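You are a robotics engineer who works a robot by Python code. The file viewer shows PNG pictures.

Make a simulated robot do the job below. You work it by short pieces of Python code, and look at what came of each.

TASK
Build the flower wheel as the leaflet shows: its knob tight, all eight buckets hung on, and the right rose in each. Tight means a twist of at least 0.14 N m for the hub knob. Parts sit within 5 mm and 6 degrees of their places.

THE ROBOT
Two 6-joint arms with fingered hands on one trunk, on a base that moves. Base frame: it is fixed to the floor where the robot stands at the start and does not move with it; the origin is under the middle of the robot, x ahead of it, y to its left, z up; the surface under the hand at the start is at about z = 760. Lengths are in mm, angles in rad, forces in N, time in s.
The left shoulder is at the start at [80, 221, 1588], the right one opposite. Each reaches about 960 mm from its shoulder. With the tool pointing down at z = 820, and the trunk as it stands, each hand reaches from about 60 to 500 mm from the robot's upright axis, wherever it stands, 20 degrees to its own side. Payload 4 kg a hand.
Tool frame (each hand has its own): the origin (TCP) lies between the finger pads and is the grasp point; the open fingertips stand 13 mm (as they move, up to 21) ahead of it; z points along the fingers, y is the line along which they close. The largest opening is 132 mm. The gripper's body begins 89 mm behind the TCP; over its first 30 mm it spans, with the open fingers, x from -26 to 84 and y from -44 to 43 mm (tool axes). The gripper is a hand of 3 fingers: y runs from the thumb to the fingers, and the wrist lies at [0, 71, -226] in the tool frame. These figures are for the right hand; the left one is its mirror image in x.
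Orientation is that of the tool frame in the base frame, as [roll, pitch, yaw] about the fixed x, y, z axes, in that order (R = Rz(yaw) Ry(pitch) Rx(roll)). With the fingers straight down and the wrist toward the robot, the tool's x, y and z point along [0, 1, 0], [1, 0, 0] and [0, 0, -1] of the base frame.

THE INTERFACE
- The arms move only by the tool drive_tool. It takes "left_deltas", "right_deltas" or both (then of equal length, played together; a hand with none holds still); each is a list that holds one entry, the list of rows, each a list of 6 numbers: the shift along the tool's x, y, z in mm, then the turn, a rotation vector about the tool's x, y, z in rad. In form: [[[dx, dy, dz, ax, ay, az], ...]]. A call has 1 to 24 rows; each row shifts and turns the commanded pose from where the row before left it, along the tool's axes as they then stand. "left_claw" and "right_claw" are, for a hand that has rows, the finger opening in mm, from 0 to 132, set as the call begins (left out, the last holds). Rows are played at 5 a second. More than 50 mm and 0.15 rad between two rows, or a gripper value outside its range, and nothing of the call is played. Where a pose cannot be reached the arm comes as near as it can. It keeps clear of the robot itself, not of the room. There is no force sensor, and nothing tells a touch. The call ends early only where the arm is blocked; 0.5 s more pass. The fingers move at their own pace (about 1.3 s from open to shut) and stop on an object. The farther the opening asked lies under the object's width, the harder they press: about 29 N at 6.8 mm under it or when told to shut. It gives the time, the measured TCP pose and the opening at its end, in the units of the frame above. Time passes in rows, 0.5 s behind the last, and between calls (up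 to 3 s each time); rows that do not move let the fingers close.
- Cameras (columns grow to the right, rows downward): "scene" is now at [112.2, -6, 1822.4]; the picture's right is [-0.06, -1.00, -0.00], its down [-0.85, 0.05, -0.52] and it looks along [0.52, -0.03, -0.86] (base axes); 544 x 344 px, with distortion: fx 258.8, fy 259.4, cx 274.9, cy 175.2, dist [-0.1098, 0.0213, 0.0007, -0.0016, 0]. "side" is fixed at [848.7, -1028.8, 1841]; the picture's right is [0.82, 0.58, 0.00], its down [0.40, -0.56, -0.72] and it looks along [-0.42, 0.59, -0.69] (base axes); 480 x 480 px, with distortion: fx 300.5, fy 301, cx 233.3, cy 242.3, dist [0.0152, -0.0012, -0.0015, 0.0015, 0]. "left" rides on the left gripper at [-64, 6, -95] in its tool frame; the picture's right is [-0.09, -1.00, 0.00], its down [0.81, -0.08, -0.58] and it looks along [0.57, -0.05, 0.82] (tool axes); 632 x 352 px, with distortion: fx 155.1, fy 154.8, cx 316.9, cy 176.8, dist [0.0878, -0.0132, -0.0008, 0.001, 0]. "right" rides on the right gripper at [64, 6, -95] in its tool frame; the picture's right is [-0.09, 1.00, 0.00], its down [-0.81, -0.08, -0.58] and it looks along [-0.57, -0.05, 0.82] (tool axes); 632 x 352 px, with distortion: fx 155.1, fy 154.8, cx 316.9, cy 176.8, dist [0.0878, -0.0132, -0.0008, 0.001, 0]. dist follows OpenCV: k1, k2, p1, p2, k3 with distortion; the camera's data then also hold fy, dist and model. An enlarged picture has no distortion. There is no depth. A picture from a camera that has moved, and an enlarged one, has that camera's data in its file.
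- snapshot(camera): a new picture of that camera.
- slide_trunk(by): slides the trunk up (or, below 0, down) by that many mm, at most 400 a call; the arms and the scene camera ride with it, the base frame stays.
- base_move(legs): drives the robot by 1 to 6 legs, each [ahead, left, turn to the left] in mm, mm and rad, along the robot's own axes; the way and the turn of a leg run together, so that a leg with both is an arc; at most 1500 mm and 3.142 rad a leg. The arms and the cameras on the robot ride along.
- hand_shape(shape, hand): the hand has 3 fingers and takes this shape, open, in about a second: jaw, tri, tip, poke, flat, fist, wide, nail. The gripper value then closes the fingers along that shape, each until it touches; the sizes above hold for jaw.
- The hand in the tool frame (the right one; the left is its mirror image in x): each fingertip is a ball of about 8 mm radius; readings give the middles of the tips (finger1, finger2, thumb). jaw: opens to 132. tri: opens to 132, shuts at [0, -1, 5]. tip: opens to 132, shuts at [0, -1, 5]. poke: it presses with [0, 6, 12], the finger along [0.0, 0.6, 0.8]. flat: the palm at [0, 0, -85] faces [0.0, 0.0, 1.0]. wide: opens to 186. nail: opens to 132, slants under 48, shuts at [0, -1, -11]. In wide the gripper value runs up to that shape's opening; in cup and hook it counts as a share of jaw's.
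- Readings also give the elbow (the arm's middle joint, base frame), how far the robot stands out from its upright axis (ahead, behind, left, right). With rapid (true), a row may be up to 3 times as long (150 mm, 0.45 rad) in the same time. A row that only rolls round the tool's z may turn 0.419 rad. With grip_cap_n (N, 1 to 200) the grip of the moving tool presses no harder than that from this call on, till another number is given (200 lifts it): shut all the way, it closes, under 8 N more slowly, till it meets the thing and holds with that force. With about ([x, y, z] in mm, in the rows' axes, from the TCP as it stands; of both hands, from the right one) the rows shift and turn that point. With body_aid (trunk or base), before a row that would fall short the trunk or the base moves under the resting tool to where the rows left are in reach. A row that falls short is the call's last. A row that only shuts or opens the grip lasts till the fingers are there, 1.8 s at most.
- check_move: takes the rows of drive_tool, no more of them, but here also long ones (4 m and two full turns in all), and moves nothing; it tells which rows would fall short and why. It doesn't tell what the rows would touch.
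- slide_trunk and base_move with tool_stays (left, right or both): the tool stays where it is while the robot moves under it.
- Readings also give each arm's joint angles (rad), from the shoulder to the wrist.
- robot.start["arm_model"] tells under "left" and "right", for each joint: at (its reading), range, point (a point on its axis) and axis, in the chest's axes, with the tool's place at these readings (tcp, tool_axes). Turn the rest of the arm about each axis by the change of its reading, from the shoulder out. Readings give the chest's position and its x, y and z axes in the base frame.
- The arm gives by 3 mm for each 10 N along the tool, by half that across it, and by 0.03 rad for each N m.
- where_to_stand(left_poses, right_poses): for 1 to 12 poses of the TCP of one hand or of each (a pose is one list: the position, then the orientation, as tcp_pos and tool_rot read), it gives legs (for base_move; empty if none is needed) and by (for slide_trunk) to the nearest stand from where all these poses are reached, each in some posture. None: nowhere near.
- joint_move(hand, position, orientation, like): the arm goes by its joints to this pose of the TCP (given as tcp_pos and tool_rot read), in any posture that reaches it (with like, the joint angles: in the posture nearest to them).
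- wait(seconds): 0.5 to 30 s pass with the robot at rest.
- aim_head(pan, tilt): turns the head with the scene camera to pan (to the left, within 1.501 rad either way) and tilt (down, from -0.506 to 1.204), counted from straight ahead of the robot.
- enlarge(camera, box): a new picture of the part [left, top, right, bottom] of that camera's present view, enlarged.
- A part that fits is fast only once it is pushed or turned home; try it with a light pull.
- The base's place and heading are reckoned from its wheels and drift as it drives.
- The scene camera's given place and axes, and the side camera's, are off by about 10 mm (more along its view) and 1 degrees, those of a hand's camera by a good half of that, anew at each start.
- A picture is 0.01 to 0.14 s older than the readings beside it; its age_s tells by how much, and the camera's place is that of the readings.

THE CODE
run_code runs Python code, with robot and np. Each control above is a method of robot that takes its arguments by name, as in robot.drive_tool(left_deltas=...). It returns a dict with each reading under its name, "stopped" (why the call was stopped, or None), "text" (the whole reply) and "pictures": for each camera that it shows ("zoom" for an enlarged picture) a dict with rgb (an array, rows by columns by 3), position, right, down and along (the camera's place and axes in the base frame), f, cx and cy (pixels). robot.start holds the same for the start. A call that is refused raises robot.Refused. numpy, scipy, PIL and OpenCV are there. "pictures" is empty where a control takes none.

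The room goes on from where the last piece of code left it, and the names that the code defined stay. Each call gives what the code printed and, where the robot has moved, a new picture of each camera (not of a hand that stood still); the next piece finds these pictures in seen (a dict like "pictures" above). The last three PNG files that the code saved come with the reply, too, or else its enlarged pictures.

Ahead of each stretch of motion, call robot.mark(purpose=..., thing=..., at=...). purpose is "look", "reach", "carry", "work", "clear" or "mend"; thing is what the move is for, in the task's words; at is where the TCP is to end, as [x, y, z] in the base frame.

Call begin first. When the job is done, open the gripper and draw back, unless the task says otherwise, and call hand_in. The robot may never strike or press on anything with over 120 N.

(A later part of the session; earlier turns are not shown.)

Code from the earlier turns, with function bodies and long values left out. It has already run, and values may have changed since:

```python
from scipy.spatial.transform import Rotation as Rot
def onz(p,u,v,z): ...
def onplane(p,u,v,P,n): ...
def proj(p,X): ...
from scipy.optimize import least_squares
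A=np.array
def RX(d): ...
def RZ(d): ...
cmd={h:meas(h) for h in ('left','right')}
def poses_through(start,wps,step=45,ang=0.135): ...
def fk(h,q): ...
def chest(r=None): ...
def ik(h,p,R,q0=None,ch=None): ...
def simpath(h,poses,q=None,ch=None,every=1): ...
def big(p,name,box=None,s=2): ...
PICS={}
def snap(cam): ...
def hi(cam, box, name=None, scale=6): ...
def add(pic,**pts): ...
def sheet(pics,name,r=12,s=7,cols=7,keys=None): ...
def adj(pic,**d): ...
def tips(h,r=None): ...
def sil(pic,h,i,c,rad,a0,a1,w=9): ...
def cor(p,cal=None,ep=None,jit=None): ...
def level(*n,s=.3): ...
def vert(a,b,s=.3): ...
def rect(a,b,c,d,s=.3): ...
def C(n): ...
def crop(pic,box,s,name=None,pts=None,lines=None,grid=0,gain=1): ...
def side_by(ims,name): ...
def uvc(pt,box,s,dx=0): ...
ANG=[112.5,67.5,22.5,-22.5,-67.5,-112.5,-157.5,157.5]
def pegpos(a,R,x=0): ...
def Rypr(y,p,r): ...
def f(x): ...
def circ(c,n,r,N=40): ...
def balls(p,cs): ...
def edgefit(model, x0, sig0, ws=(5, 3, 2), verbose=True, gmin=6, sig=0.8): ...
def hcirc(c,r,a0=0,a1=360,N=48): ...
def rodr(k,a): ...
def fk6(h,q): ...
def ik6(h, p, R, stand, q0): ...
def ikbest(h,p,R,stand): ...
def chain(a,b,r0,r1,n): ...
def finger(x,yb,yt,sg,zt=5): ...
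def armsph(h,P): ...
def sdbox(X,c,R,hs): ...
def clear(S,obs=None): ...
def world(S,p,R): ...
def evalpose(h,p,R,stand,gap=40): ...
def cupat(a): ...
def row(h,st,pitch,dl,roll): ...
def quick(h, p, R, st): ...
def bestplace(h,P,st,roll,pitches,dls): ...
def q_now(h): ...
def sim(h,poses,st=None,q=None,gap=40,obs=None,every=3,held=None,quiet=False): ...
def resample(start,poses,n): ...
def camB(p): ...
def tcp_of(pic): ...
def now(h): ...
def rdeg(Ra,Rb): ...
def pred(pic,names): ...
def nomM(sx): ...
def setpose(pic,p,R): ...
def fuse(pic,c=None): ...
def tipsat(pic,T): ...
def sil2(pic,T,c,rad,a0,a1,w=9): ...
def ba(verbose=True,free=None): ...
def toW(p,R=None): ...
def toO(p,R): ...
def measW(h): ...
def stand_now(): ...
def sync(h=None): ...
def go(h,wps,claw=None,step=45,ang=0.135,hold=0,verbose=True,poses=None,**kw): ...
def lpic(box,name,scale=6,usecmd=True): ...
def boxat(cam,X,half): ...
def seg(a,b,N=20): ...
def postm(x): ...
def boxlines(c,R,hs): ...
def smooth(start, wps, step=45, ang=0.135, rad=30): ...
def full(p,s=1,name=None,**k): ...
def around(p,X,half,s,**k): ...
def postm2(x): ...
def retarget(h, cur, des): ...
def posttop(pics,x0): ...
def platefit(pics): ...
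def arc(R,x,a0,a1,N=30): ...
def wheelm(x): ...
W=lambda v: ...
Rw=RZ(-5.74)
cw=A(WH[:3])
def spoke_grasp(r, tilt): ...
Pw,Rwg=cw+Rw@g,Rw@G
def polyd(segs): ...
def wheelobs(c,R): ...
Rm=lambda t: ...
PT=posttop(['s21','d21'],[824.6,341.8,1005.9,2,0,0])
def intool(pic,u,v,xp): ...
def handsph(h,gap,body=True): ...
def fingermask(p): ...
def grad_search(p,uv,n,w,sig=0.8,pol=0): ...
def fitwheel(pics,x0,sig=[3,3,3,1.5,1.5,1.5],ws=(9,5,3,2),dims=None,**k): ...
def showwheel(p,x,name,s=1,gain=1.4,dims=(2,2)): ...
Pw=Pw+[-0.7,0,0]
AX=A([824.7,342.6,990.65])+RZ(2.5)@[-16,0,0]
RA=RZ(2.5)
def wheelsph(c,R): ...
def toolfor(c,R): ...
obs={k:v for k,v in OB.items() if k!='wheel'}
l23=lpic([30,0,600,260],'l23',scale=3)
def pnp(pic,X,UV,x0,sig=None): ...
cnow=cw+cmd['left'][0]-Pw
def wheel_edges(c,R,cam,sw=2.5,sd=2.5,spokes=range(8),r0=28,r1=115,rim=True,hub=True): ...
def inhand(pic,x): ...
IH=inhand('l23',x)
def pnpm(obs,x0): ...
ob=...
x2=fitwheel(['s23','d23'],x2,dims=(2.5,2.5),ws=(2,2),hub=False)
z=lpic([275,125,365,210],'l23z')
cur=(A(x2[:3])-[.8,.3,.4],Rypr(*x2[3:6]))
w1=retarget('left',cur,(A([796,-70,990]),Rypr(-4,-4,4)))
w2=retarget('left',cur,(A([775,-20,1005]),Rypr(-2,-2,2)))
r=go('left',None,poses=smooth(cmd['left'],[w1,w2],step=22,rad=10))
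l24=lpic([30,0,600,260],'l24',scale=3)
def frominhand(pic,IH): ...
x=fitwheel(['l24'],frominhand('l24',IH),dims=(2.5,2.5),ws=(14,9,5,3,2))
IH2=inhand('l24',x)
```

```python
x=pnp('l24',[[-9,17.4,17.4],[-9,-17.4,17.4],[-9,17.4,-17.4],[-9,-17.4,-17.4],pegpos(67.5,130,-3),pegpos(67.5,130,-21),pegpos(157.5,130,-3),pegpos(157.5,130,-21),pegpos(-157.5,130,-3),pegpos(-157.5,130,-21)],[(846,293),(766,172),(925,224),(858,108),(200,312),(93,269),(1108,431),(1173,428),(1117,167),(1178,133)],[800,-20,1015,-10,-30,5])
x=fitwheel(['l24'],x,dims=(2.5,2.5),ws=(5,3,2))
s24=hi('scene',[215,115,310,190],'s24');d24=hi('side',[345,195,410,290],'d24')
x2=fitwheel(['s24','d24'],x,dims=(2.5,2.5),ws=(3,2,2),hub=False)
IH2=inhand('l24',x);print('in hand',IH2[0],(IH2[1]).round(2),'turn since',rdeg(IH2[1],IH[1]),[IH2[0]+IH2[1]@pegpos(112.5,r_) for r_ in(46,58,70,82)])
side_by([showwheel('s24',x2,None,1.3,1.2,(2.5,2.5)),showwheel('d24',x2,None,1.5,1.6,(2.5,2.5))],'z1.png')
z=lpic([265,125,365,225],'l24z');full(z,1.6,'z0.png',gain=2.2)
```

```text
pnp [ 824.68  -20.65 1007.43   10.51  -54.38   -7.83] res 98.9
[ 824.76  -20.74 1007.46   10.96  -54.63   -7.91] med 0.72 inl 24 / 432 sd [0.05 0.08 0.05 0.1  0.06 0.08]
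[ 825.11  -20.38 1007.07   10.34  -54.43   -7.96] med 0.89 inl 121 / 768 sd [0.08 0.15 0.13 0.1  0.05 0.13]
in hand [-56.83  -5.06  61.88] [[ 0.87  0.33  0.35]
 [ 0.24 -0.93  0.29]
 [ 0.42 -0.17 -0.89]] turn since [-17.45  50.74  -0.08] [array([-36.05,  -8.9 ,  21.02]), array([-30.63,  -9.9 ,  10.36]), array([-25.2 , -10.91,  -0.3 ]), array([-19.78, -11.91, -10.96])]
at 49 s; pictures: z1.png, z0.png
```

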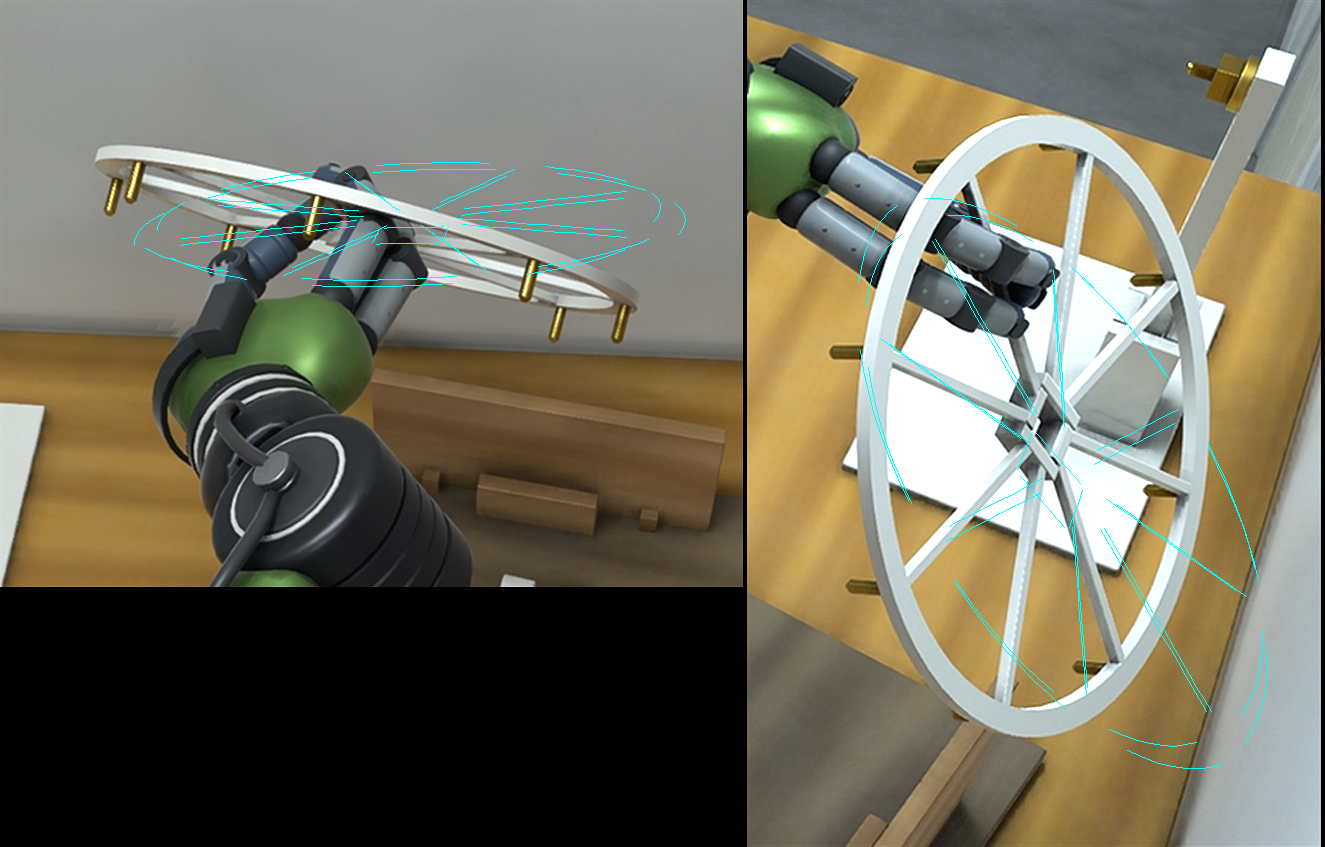

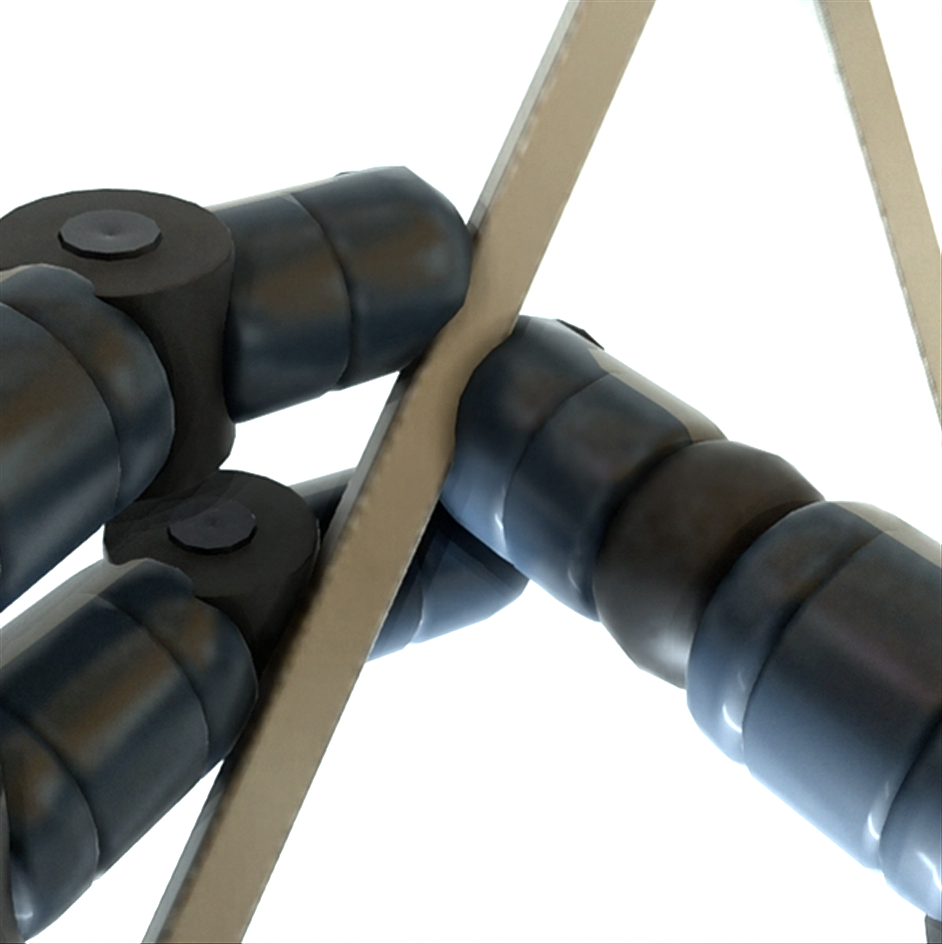

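```python
x=pnp('l24',[[-9,17.4,17.4],[-9,-17.4,17.4],[-9,17.4,-17.4],[-9,-17.4,-17.4],pegpos(67.5,130,-3),pegpos(67.5,130,-21),pegpos(-157.5,130,-3),pegpos(-157.5,130,-21),pegpos(-112.5,130,-3),pegpos(-112.5,130,-21)],[(846,293),(766,172),(925,224),(858,108),(200,312),(93,269),(1108,431),(1173,428),(1117,167),(1178,133)],[800,-20,1015,-10,-30,5])
x=fitwheel(['l24'],x,dims=(2.5,2.5),ws=(5,3,2))
x2=fitwheel(['s24','d24'],x,dims=(2.5,2.5),ws=(3,2,2),hub=False)
IH2=inhand('l24',x);print('in hand',IH2[0],(IH2[1]).round(2),'turn since',rdeg(IH2[1],IH[1]),[IH2[0]+IH2[1]@pegpos(112.5,r_) for r_ in(46,58,70,82)])
side_by([showwheel('s24',x2,None,1.3,1.2,(2.5,2.5)),showwheel('d24',x2,None,1.5,1.6,(2.5,2.5))],'z1.png')
```

```text
pnp [ 807.91   -2.41 1012.14  -10.55  -33.55   25.41] res 3.3
[ 808.4    -2.23 1011.78  -11.03  -33.63   25.56] med 0.62 inl 184 / 432 sd [0.02 0.03 0.02 0.03 0.02 0.02]
[ 808.     -2.66 1011.55  -11.12  -33.55   25.33] med 0.57 inl 433 / 768 sd [0.04 0.07 0.06 0.03 0.02 0.04]
in hand [-48.2  -19.28  43.12] [[ 0.57  0.7   0.42]
 [ 0.36 -0.68  0.64]
 [ 0.74 -0.22 -0.64]] turn since [-12.31  28.58  22.46] [array([-17.89,  -4.02,  12.07]), array([-9.98, -0.04,  3.97]), array([-2.07,  3.94, -4.13]), array([  5.84,   7.92, -12.23])]
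at 49 s; pictures: z1.png
```

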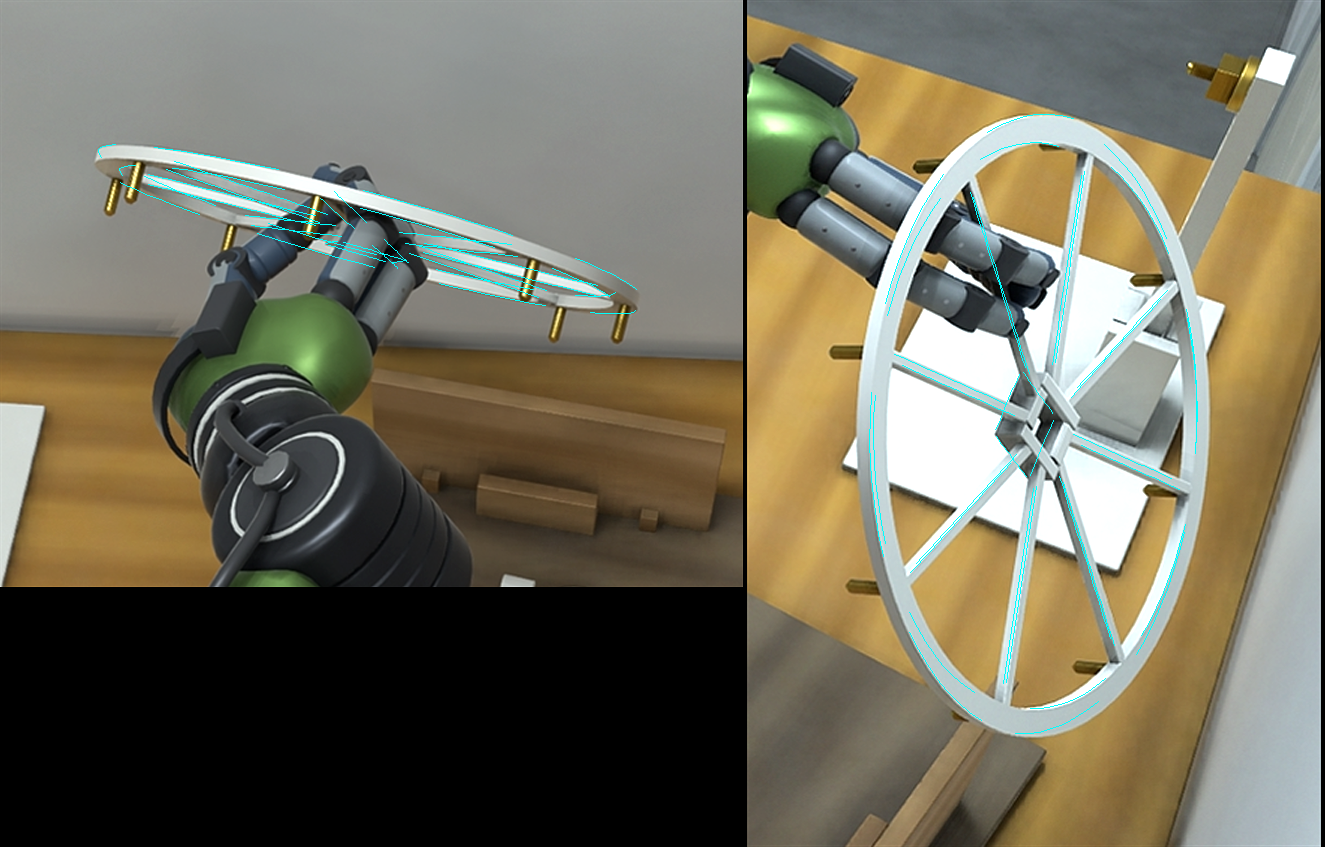

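```python
cur=(A(x2[:3])-[.5,-.3,.4],Rypr(*x2[3:6]))
Pc,Rc=cmd['left'];hold_w=(Rc.T@(cur[0]-Pc),Rc.T@cur[1])
def toolfor(c,R,hw=None):
    hw=hw or hold_w;Rt=R@hw[1].T;return A(c)-Rt@hw[0],Rt
held=wheelsph(*hold_w)
ps=smooth(cmd['left'],[toolfor([770,90,1008],RZ(0))],step=30,ang=.09)
q=sim('left',ps,gap=2,held=held,obs=obs,every=2)
ps2=smooth(ps[-1],[toolfor([764,210,1002],RZ(1)),toolfor(AX+RA@[-42,-25,2],RA)],step=32)
ps2+=poses_through(ps2[-1],[toolfor(AX+RA@[-38,0,0],RA)],step=14)
q=sim('left',ps2,q=q,gap=2,held=held,obs=obs,every=2)
q=sim('left',poses_through(ps2[-1],[toolfor(AX,RA)],step=14),q=q,gap=2,obs=obs,every=2)
print(ps[-1][1].round(2))
```

```text
0 [ 773.   20. 1069.] q [ 0.11 -0.03  1.71 -0.87 -0.99 -0.28] e 0.0 ext 528 lf 108
2 [ 773.   49. 1069.] q [ 0.21  0.    1.78 -0.62 -1.12 -0.51] e 0.0 ext 511 lf 106
4 [ 773.   77. 1068.] q [ 0.31  0.06  1.81 -0.43 -1.29 -0.69] e 0.0 ext 504 lf 112
6 [ 773.  106. 1068.] q [ 0.41  0.14  1.78 -0.29 -1.48 -0.82] e 0.0 ext 510 lf 115
7 [ 772.  120. 1068.] q [ 0.46  0.19  1.76 -0.24 -1.57 -0.87] e 0.0 ext 517 lf 119
n 8 worst 0.0 ext 528 dq 0.13 {'leaflet': (106, 2), 'leafstand': (175, 7), 'table': (98, 5), 'wall': (63, 0), 'post': (108, 7)}
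0 [ 771.  148. 1067.] q [ 0.52  0.2   1.74 -0.22 -1.55 -0.92] e 0.0 ext 520 lf 113
2 [ 768.  205. 1064.] q [ 0.64  0.22  1.7  -0.17 -1.51 -1.02] e 0.0 ext 530 lf 112
4 [ 767.  261. 1060.] q [ 0.76  0.27  1.63 -0.13 -1.47 -1.11] e 0.0 ext 547 lf 111
6 [ 768.  317. 1055.] q [ 0.86  0.33  1.52 -0.1  -1.42 -1.19] e 0.0 ext 572 lf 113
8 [ 770.  358. 1052.] q [ 0.92  0.39  1.42 -0.07 -1.37 -1.24] e 0.0 ext 593 lf 115
9 [ 772.  371. 1051.] q [ 0.94  0.41  1.39 -0.07 -1.36 -1.26] e 0.0 ext 601 lf 117
n 10 worst 0.0 ext 601 dq 0.06 {'leaflet': (111, 3), 'leafstand': (167, 4), 'table': (82, 9), 'wall': (126, 9), 'post': (10, 9)}
0 [ 785.  371. 1051.] q [ 0.93  0.45  1.34 -0.07 -1.34 -1.24] e 0.0 ext 610 lf 128
2 [ 810.  372. 1051.] q [ 0.9   0.51  1.23 -0.08 -1.3  -1.22] e 0.0 ext 630 lf 138
n 3 worst 0.0 ext 630 dq 0.05 {'leaflet': (128, 0), 'leafstand': (182, 0), 'table': (260, 2), 'wall': (88, 2), 'post': (34, 2)}
[[ 0.57  0.36  0.74]
 [ 0.7  -0.68 -0.21]
 [ 0.43  0.64 -0.64]]
at 49 s; pictures: none, as the robot has not moved
```

```python
robot.mark(purpose='mend',thing='wheel',at=ps[-1][0].round(0).tolist())
r=go('left',None,poses=ps);print(r['left_fingertips'])
l25=lpic([30,0,600,260],'l25',scale=3);fingermask(l25)
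x=fitwheel(['l25'],frominhand('l25',IH2),dims=(2.5,2.5),ws=(9,5,3,2));showwheel('l25',x,'z0.png',dims=(2.5,2.5))
IH3=inhand('l25',x);print('in hand',IH3[0],'turn since',rdeg(IH3[1],IH2[1]),[IH3[0]+IH3[1]@pegpos(112.5,r_) for r_ in(58,70,82)])
```

```text
left cmd [ 772.44  120.26 1068.26] err [ 1.98  1.27 -1.16] rot err [ 0.21 -0.03 -0.24] gap 1.4 t 51.3 chest z 1528.6
[[-12.6, 8.7, 5.3], [12.1, 0.0, 1.7], [0.6, -5.2, 1.8]]
[ 771.47   91.84 1006.65    0.93    0.17    0.64] med 0.36 inl 176 / 432 sd [0.02 0.02 0.02 0.02 0.02 0.02]
in hand [-47.96 -19.41  43.38] turn since [ 0.57  0.51 -0.53] [array([-9.91, -0.13,  4.07]), array([-2.04,  3.86, -4.06]), array([  5.83,   7.85, -12.19])]
at 51 s; pictures: scene, left, side, z0.png
```

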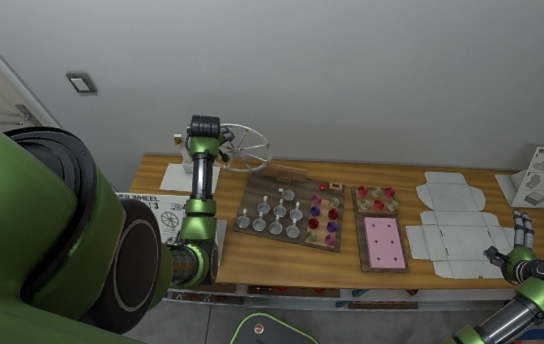

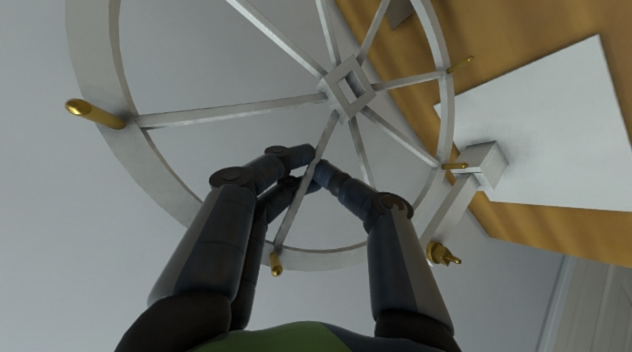

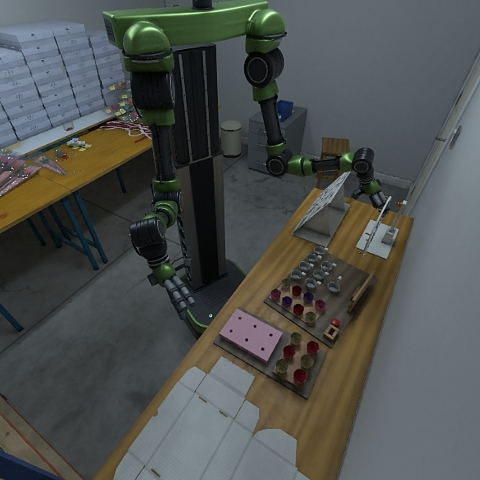

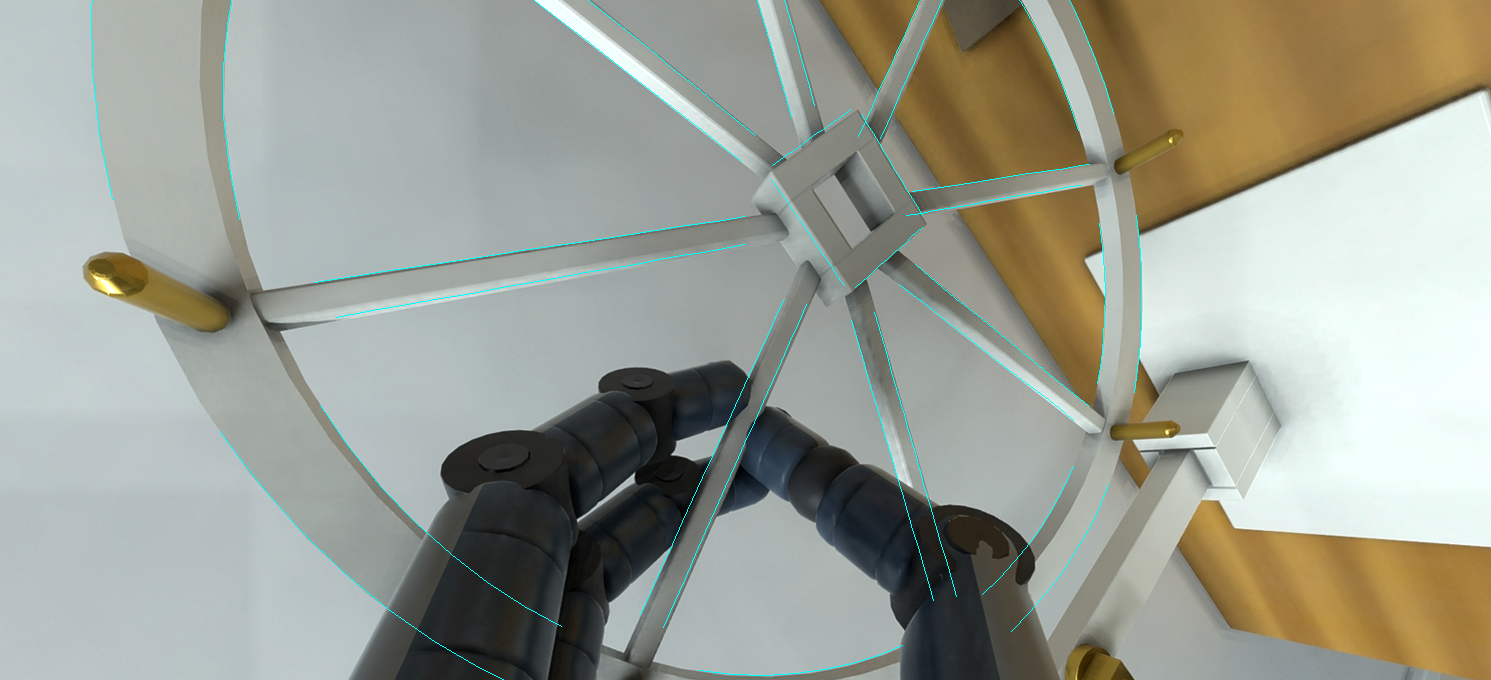

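```python
hold_w=(IH3[0]+cmd['left'][1].T@A([.8,.6,.2]),IH3[1]);held=wheelsph(*hold_w)
ps2=smooth(cmd['left'],[toolfor([764,210,1002],RZ(1)),toolfor(AX+RA@[-42,-25,2],RA),toolfor(AX+RA@[-38,0,0],RA)],step=30,rad=12)
ps2+=poses_through(ps2[-1],[toolfor(AX+RA@[-19,0,0],RA)],step=10)
sim('left',ps2,gap=2,held=held,obs=obs,quiet=True)
robot.mark(purpose='carry',thing='wheel',at=toolfor(AX,RA)[0].round(0).tolist())
r=go('left',None,poses=ps2);print(r['left_fingertips'])
l26=lpic([30,0,600,260],'l26',scale=3);fingermask(l26)
x=fitwheel(['l26'],frominhand('l26',IH3),dims=(2.5,2.5),ws=(9,5,3,2));showwheel('l26',x,'z0.png',dims=(2.5,2.5));XW=x
IH4=inhand('l26',x);print('in hand',IH4[0],'turn since',rdeg(IH4[1],IH3[1]))
l26z=lpic([310,45,385,130],'l26z');full(l26z,2,'z1.png',gain=1.6)
s26=hi('scene',[125,100,230,200],'s26');d26=hi('side',[352,165,425,262],'d26')
side_by([full(s26,1.1,gain=1.3),full(d26,1.4,gain=1.4)],'z2.png')
```

```text
n 11 worst 0.0 ext 615 dq 0.08 {'leaflet': (110, 3), 'leafstand': (166, 1), 'table': (82, 10), 'wall': (107, 10), 'post': (-7, 10)}
left cmd [ 790.49  370.45 1050.92] err [ 0.81  0.9  -0.72] rot err [-0.08  0.12 -0.19] gap 1.3 t 54.9 chest z 1527.2
[[-12.6, 8.6, 3.6], [12.1, 0.0, 1.7], [0.6, -5.2, 1.8]]
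[788.96 342.21 989.74   1.63   0.39   0.18] med 0.36 inl 183 / 432 sd [0.03 0.02 0.02 0.03 0.02 0.02]
in hand [-48.15 -20.47  42.87] turn since [-0.02 -0.56  0.61]
at 55 s; pictures: scene, left, side, z0.png, z1.png, z2.png
```

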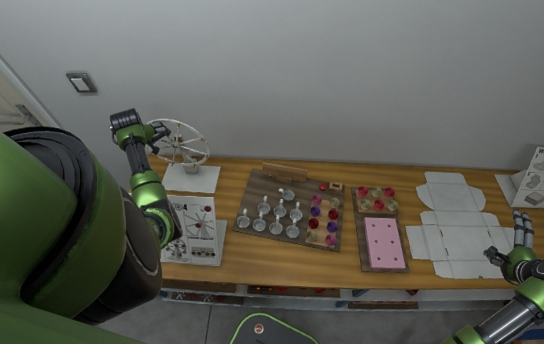

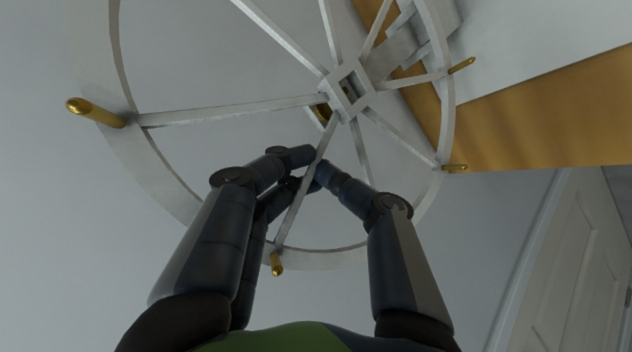

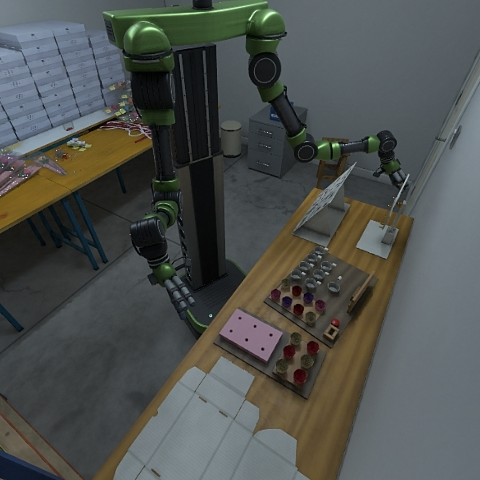

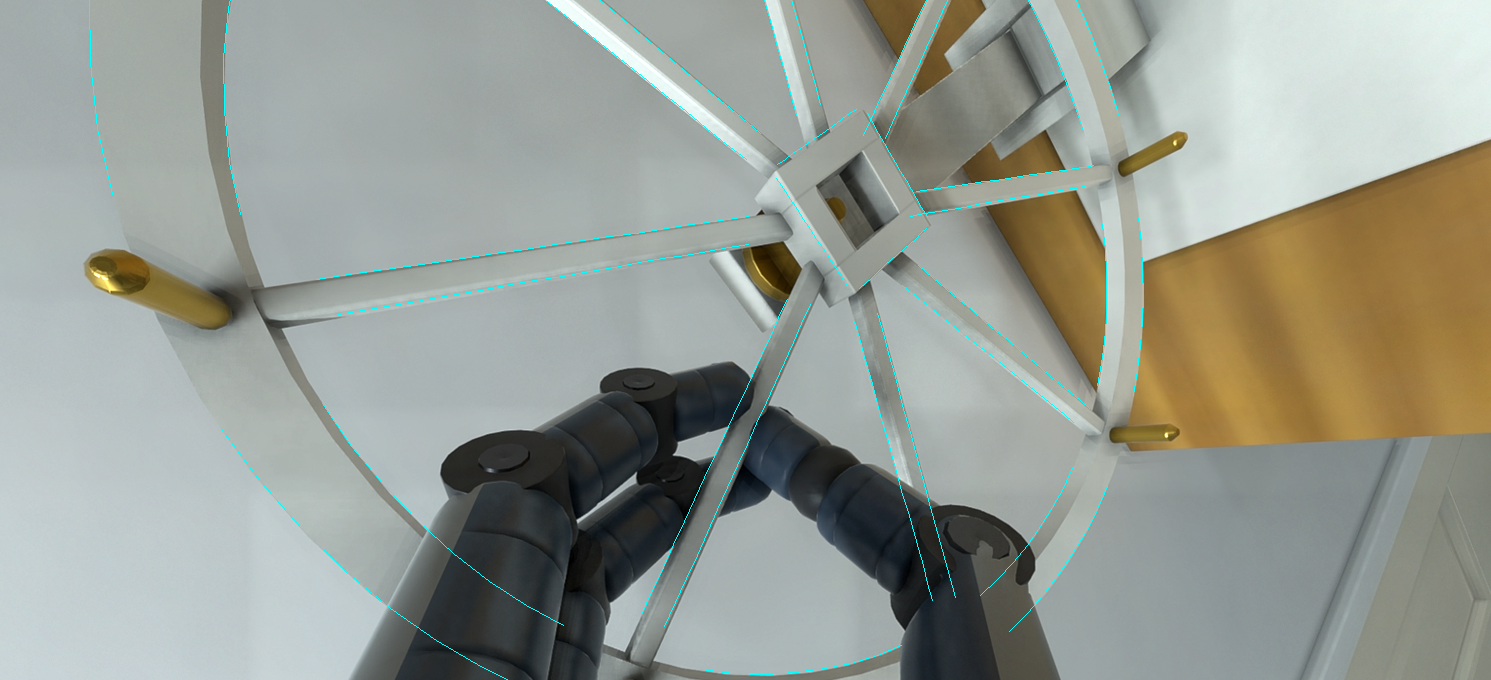

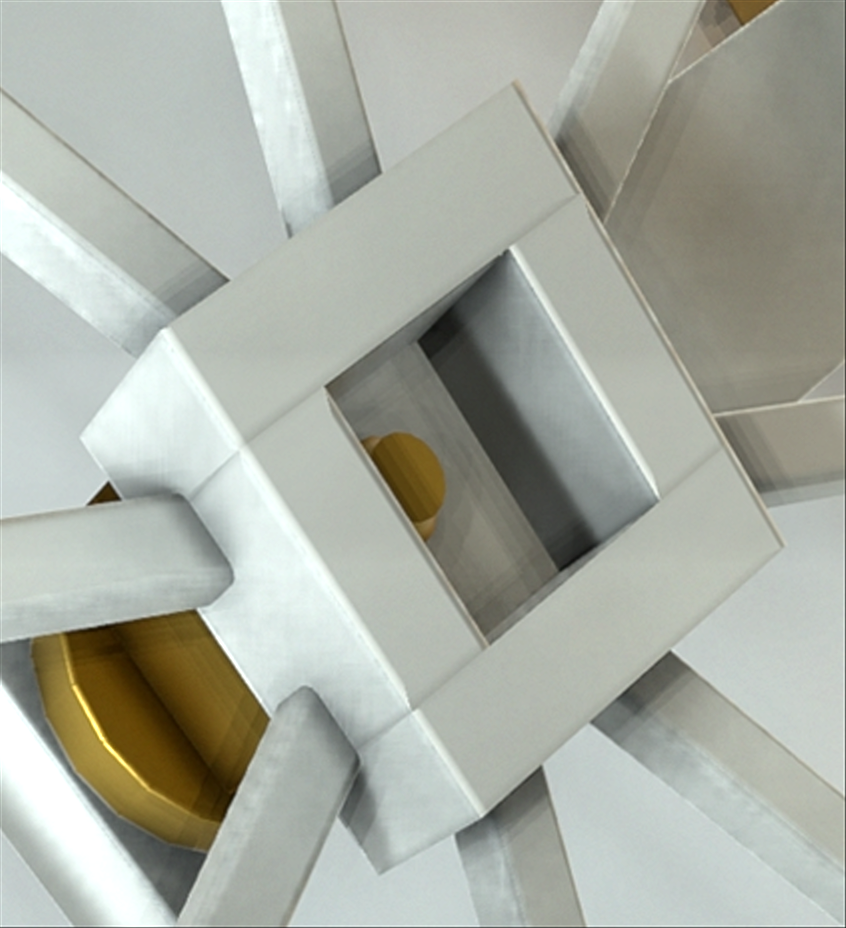

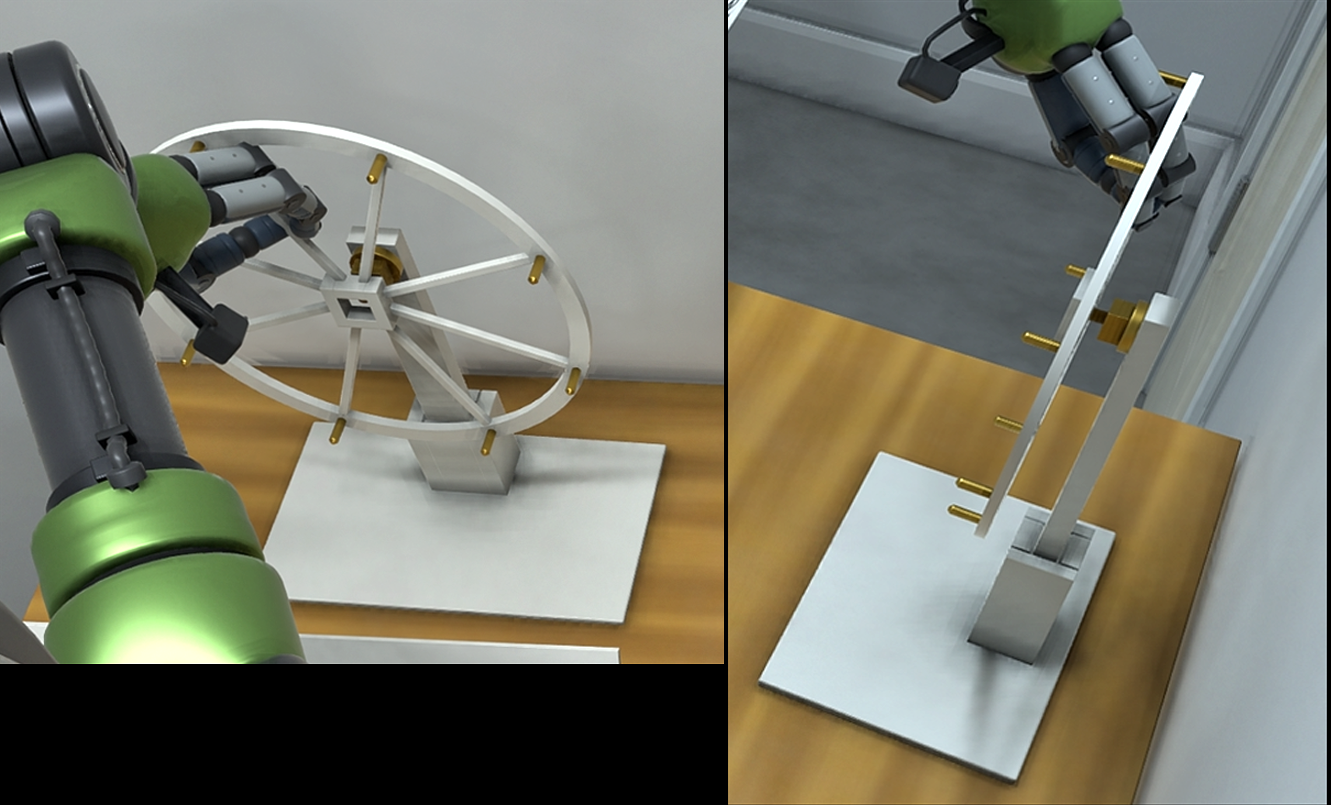

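```python
x2=fitwheel(['s26','d26'],XW,dims=(2.5,2.5),ws=(3,2,2),spokes=[1,2,3,4,5],hub=False)
ob=[('s26',pegpos(a,130,-19.5),uvc(uv,(0,0),1.1)) for a,uv in[(67.5,(372,178)),(22.5,(533,279)),(-22.5,(570,389)),(-67.5,(485,450)),(-112.5,(334,438)),(-157.5,(186,360))]]
ob+=[('d26',pegpos(a,130,-19.5),uvc(uv,(0,0),1.4,728)) for a,uv in[(67.5,(1110,160)),(22.5,(1028,337)),(-22.5,(961,483)),(-67.5,(953,510)),(-112.5,(998,419)),(-157.5,(1070,269))]]
x3=pnpm(ob,x2)
def posttop2(pics,x0):
    def m(x):
        c,R=A(x[:3]),Rypr(*x[3:6]);W=lambda v:c+v@R.T;hx,hy=6.9,14.9
        E=lambda sx,sy,z0,z1:W(seg([sx*hx,sy*hy,z0],[sx*hx,sy*hy,z1]))
        T=lambda a,b:W(seg([a[0]*hx,a[1]*hy,0],[b[0]*hx,b[1]*hy,0],12)[2:-2])
        o=[]
        for p in pics:
            o+=[(p,T((1,1),(1,-1))),(p,T((-1,1),(1,1))),(p,T((-1,-1),(1,-1))),(p,T((-1,-1),(-1,1)))]
            o+=[(p,E(-1,1,-70,-110)),(p,E(1,-1,-10,-100))]
        return o
    return edgefit(m,x0,[1,1,1,.5,.3,.3],ws=(2,2))
pt=posttop2(['s26','d26'],PT)
ax=A(PT[:3])+Rypr(2.6,*PT[4:6])@[-16,0,-15.2];print('ax',ax)
for n,xx in(('edges',x2),('pegs',x3),('hand',XW)): print(n,RA.T@(A(xx[:3])-ax),xx[3:6])
# hand camera: stud face against the hub
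cz=C('l26z');Rh=Rypr(*XW[3:6])
xh=pnp('l26z',[[-9,17.4,17.4],[-9,-17.4,17.4],[-9,17.4,-17.4],[-9,-17.4,-17.4],[3,17.4,17.4],[3,-17.4,17.4]],A([(484,816),(167,326),(784,545),(516,79),(381,875),(80,438)])/2,XW,[.5,.5,.5,.2,.2,.2])
Rh=Rypr(*xh[3:6])
print('hole',[(Rh.T@(onplane(cz,u/2,v/2,xh[:3]+Rh@[-9,0,0],Rh[:,0])-xh[:3])).round(2) for u,v in[(327,386),(509,249),(660,498),(487,647)]])
for xx in(-1,-2,-3): print('stud',xx,Rh.T@(onplane(cz,409/2,477/2,xh[:3]+Rh@[xx,0,0],Rh[:,0])-xh[:3]))
```

```text
[789.8  344.11 988.98   1.26   0.45  -0.01] med 0.3 inl 349 / 576 sd [0.05 0.06 0.08 0.03 0.02 0.04]
pnp [790.31 343.57 988.93   1.23   0.39   0.05] res 1.1
[ 825.06  343.39 1005.4     2.92    0.42   -0.52] med 0.3 inl 125 / 144 sd [0.12 0.14 0.15 0.24 0.1  0.16]
ax [808.66 341.89 990.72]
edges [-18.75   3.05  -1.75] [ 1.26  0.45 -0.01]
pegs [-18.25   2.48  -1.8 ] [1.23 0.39 0.05]
hand [-19.67   1.18  -0.98] [1.63 0.39 0.18]
pnp [790.48 342.71 987.95   1.55  -0.06   0.15] res 3.0
hole [array([-9.  , -9.22,  9.29]), array([-9.  , -9.26, -9.25]), array([-9.  ,  9.16, -9.41]), array([-9.  ,  9.25,  9.74])]
stud -1 [-1.   -2.36  0.16]
stud -2 [-2.   -2.31  1.1 ]
stud -3 [-3.   -2.26  2.04]
at 55 s; pictures: none, as the robot has not moved
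```

```python
AX=ax.copy();cur=(AX+RA@[-18.7,2.5,-1.6],Rypr(1.35,0.4,0.05));RD=Rypr(2.4,0.2,0)
Pc,Rc=cmd['left'];hold_w=(Rc.T@(cur[0]-Pc),Rc.T@cur[1])
robot.mark(purpose='work',thing='wheel',at=toolfor(AX,RD)[0].round(0).tolist())
r=go('left',[toolfor(AX+RA@[-15,0,0],RD),(*toolfor(AX+RA@[-7,0,0],RD),2.1)]);print(r['left_fingertips'])
def wheelcheck(n,x0,IHp):
    l=lpic([30,0,600,260],'l%d'%n,scale=3);fingermask(l)
    x=fitwheel([l['name']],frominhand(l['name'],IHp),dims=(2.5,2.5),ws=(9,5,3,2));ih=inhand(l['name'],x);print('in hand',ih[0],'turn since',rdeg(ih[1],IHp[1]))
    s=hi('scene',[125,100,230,200],'s%d'%n);d=hi('side',[352,165,425,262],'d%d'%n)
    x2=fitwheel([s['name'],d['name']],x,dims=(2.5,2.5),ws=(4,3,2,2),spokes=[1,2,3,4,5],hub=False);print('rel',RA.T@(x2[:3]-AX),x2[3:6])
    posttop2([s['name'],d['name']],PT);platefit([s['name'],d['name']])
    z=lpic([310,45,385,130],'lz');side_by([full(z,1.5,gain=1.6),around(d,AX,70,4.5,gain=1.5)],'z1.png');return x2,ih
x2,IH5=wheelcheck(27,None,IH4)
```

```text
left cmd [ 801.58  368.51 1052.5 ] err [0.22 1.88 0.7 ] rot err [ 0.09  0.1  -0.32] gap 2.2 t 56.5 chest z 1527.2
[[-11.4, 6.9, 4.5], [11.9, -0.9, 1.0], [0.6, -5.2, 1.8]]
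[799.29 340.75 992.12   2.35   0.72   0.46] med 0.41 inl 187 / 432 sd [0.02 0.02 0.02 0.02 0.02 0.02]
in hand [-48.65 -21.24  41.9 ] turn since [ 0.48 -0.49  0.1 ]
[799.48 341.36 991.7    2.02   0.74   0.08] med 0.26 inl 363 / 576 sd [0.05 0.06 0.07 0.03 0.02 0.05]
rel [-9.2  -0.13  0.97] [2.02 0.74 0.08]
[ 826.15  343.09 1005.79    2.59    0.53   -0.57] med 0.22 inl 125 / 144 sd [0.08 0.14 0.15 0.23 0.08 0.12]
[-0.07  0.99 -0.43  0.04  0.21  0.05] med 0.32 inl 128 / 140 sd [0.07 0.16 0.25 0.05 0.19 0.06]
(np.float64(211.0), np.float64(160.0), np.float64(351.0), np.float64(300.0))
at 56 s; pictures: scene, left, side, z1.png
```

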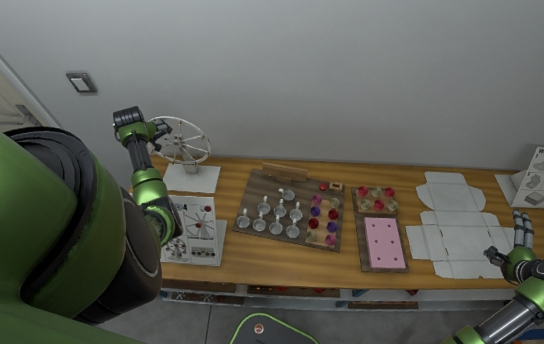

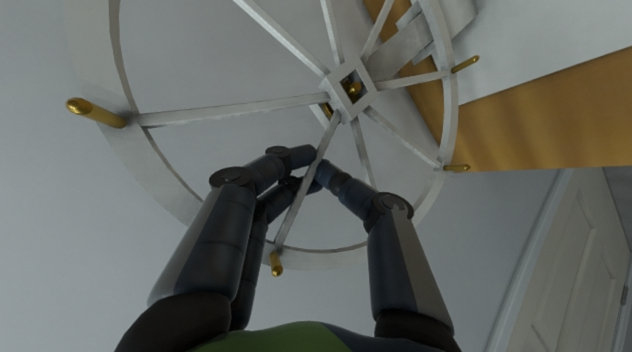

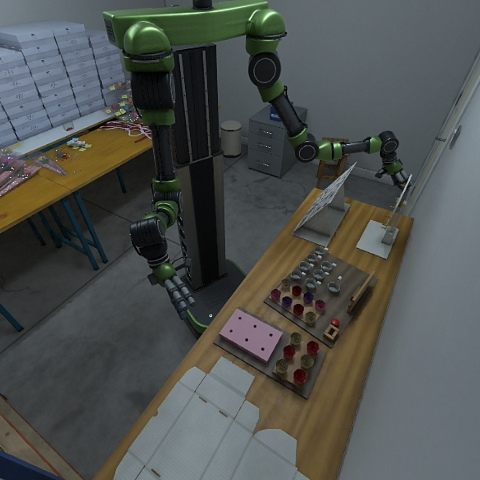

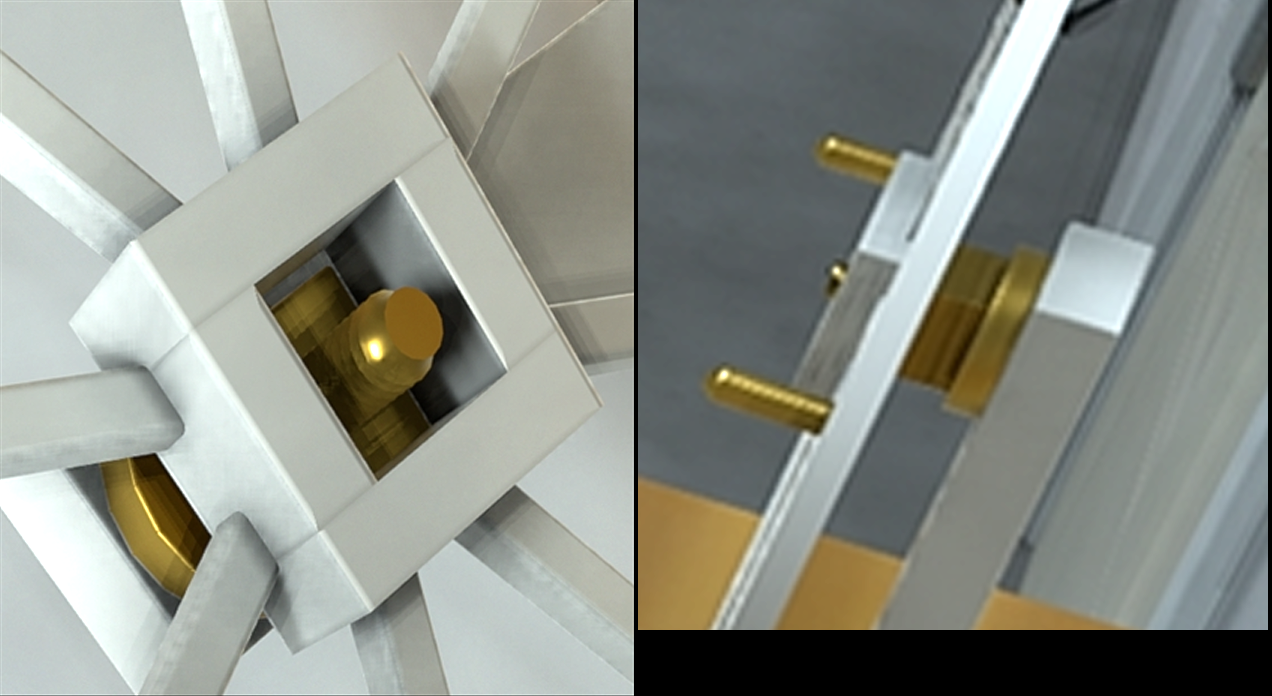

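```python
def studrel(pic,x0,hole,outer,stud,s):
    xh=pnp(pic,[[-9,-9.3,9.3],[-9,-9.3,-9.3],[-9,9.3,-9.3],[-9,9.3,9.3],[-9,17.4,17.4],[-9,-17.4,17.4],[-9,17.4,-17.4],[-9,-17.4,-17.4]],A(hole+outer)/s,x0,[2,2,2,.1,.1,.1])
    Rh=Rypr(*xh[3:6]);return lambda uv,xx:Rh.T@(onplane(C(pic),uv[0]/s,uv[1]/s,xh[:3]+Rh@[xx,0,0],Rh[:,0])-xh[:3])
F=studrel('lz',frominhand('l27',IH5),[(254,286),(397,179),(509,369),(376,482)],[(371,611),(135,240),(603,406),(401,52)],None,1.5)
for xx in(-9.5,-10.3,-11): print('stud',F((413,323),xx))
for xx in(1.5,2.3,3): print('square corner',F((329,264),xx))
crop('lz',(150,100,360,340),4.5,'z0.png',gain=2.2)
```

```text
pnp [801.65 341.25 989.4    2.3    0.7    0.5 ] res 2.3
stud [-9.5   0.93 -2.35]
stud [-10.3    0.94  -1.53]
stud [-11.     0.95  -0.82]
square corner [ 1.5  -8.15 -8.63]
square corner [ 2.3  -8.23 -9.41]
square corner [  3.    -8.29 -10.1 ]
at 56 s; pictures: z0.png
```

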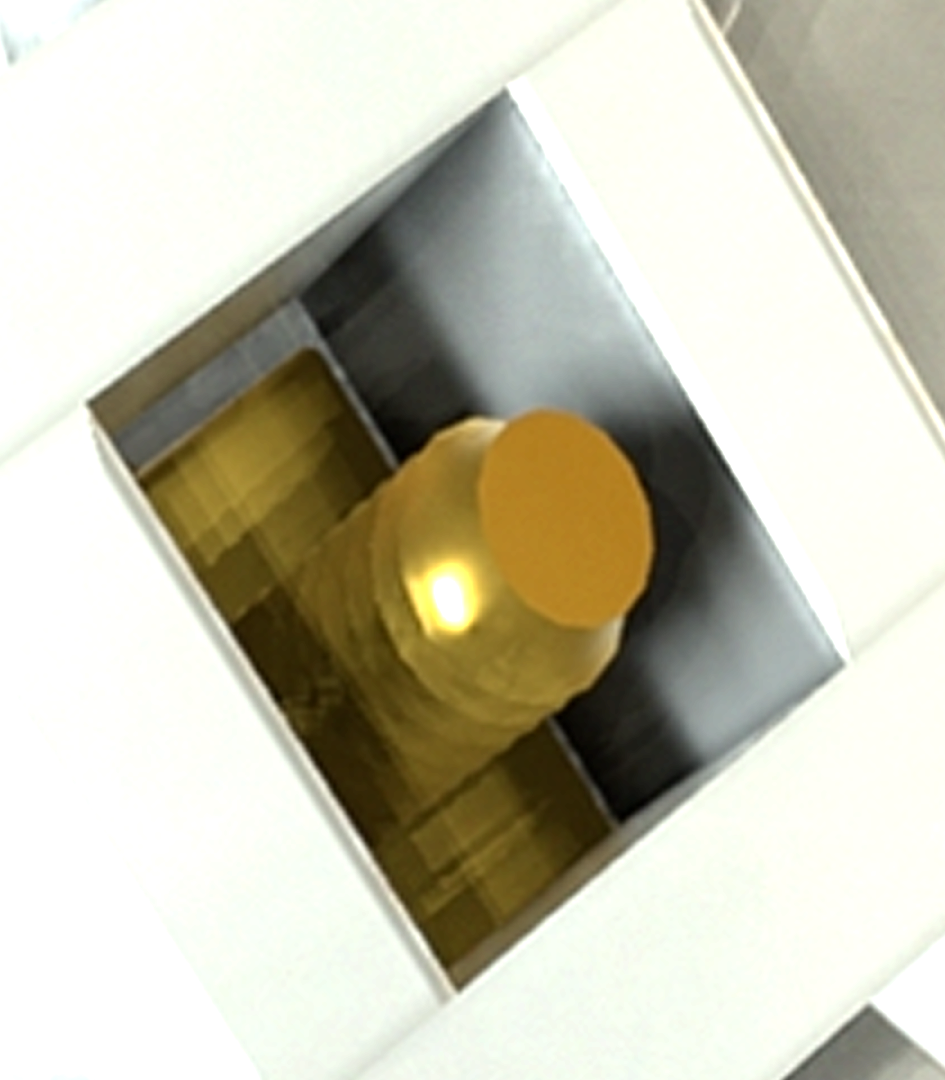

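```python
off=A([0,0.9,-1.1])
r=go('left',[toolfor(AX+RA@(off+[-7.5,0,0]),RD),(*toolfor(AX+RA@(off+[-4.5,0,0]),RD),1.6)]);print(r['left_fingertips'])
x2,IH6=wheelcheck(28,None,IH5)
```

```text
left cmd [ 804.04  369.52 1051.4 ] err [-0.33  2.26  0.2 ] rot err [ 0.02 -0.18 -0.33] gap 1.6 t 57.5 chest z 1527.3
[[-11.4, 6.9, 4.5], [11.9, -0.9, 1.0], [0.6, -5.2, 1.8]]
[801.31 342.   990.78   3.93   1.1    0.51] med 0.48 inl 178 / 432 sd [0.02 0.03 0.02 0.02 0.02 0.03]
in hand [-48.7  -21.55  41.53] turn since [ 1.09  0.7  -1.04]
[802.5  342.59 990.33   3.72   1.2    0.23] med 0.33 inl 385 / 576 sd [0.04 0.06 0.07 0.03 0.02 0.05]
rel [-6.12  0.96 -0.39] [3.72 1.2  0.23]
[ 824.81  343.29 1005.57    2.95    0.33   -0.64] med 0.23 inl 131 / 144 sd [0.09 0.13 0.14 0.22 0.07 0.12]
[-0.09  0.93 -0.36  0.04  0.07  0.06] med 0.32 inl 132 / 140 sd [0.07 0.15 0.22 0.05 0.16 0.06]
(np.float64(211.0), np.float64(160.0), np.float64(351.0), np.float64(300.0))
at 58 s; pictures: scene, left, side, z1.png
```

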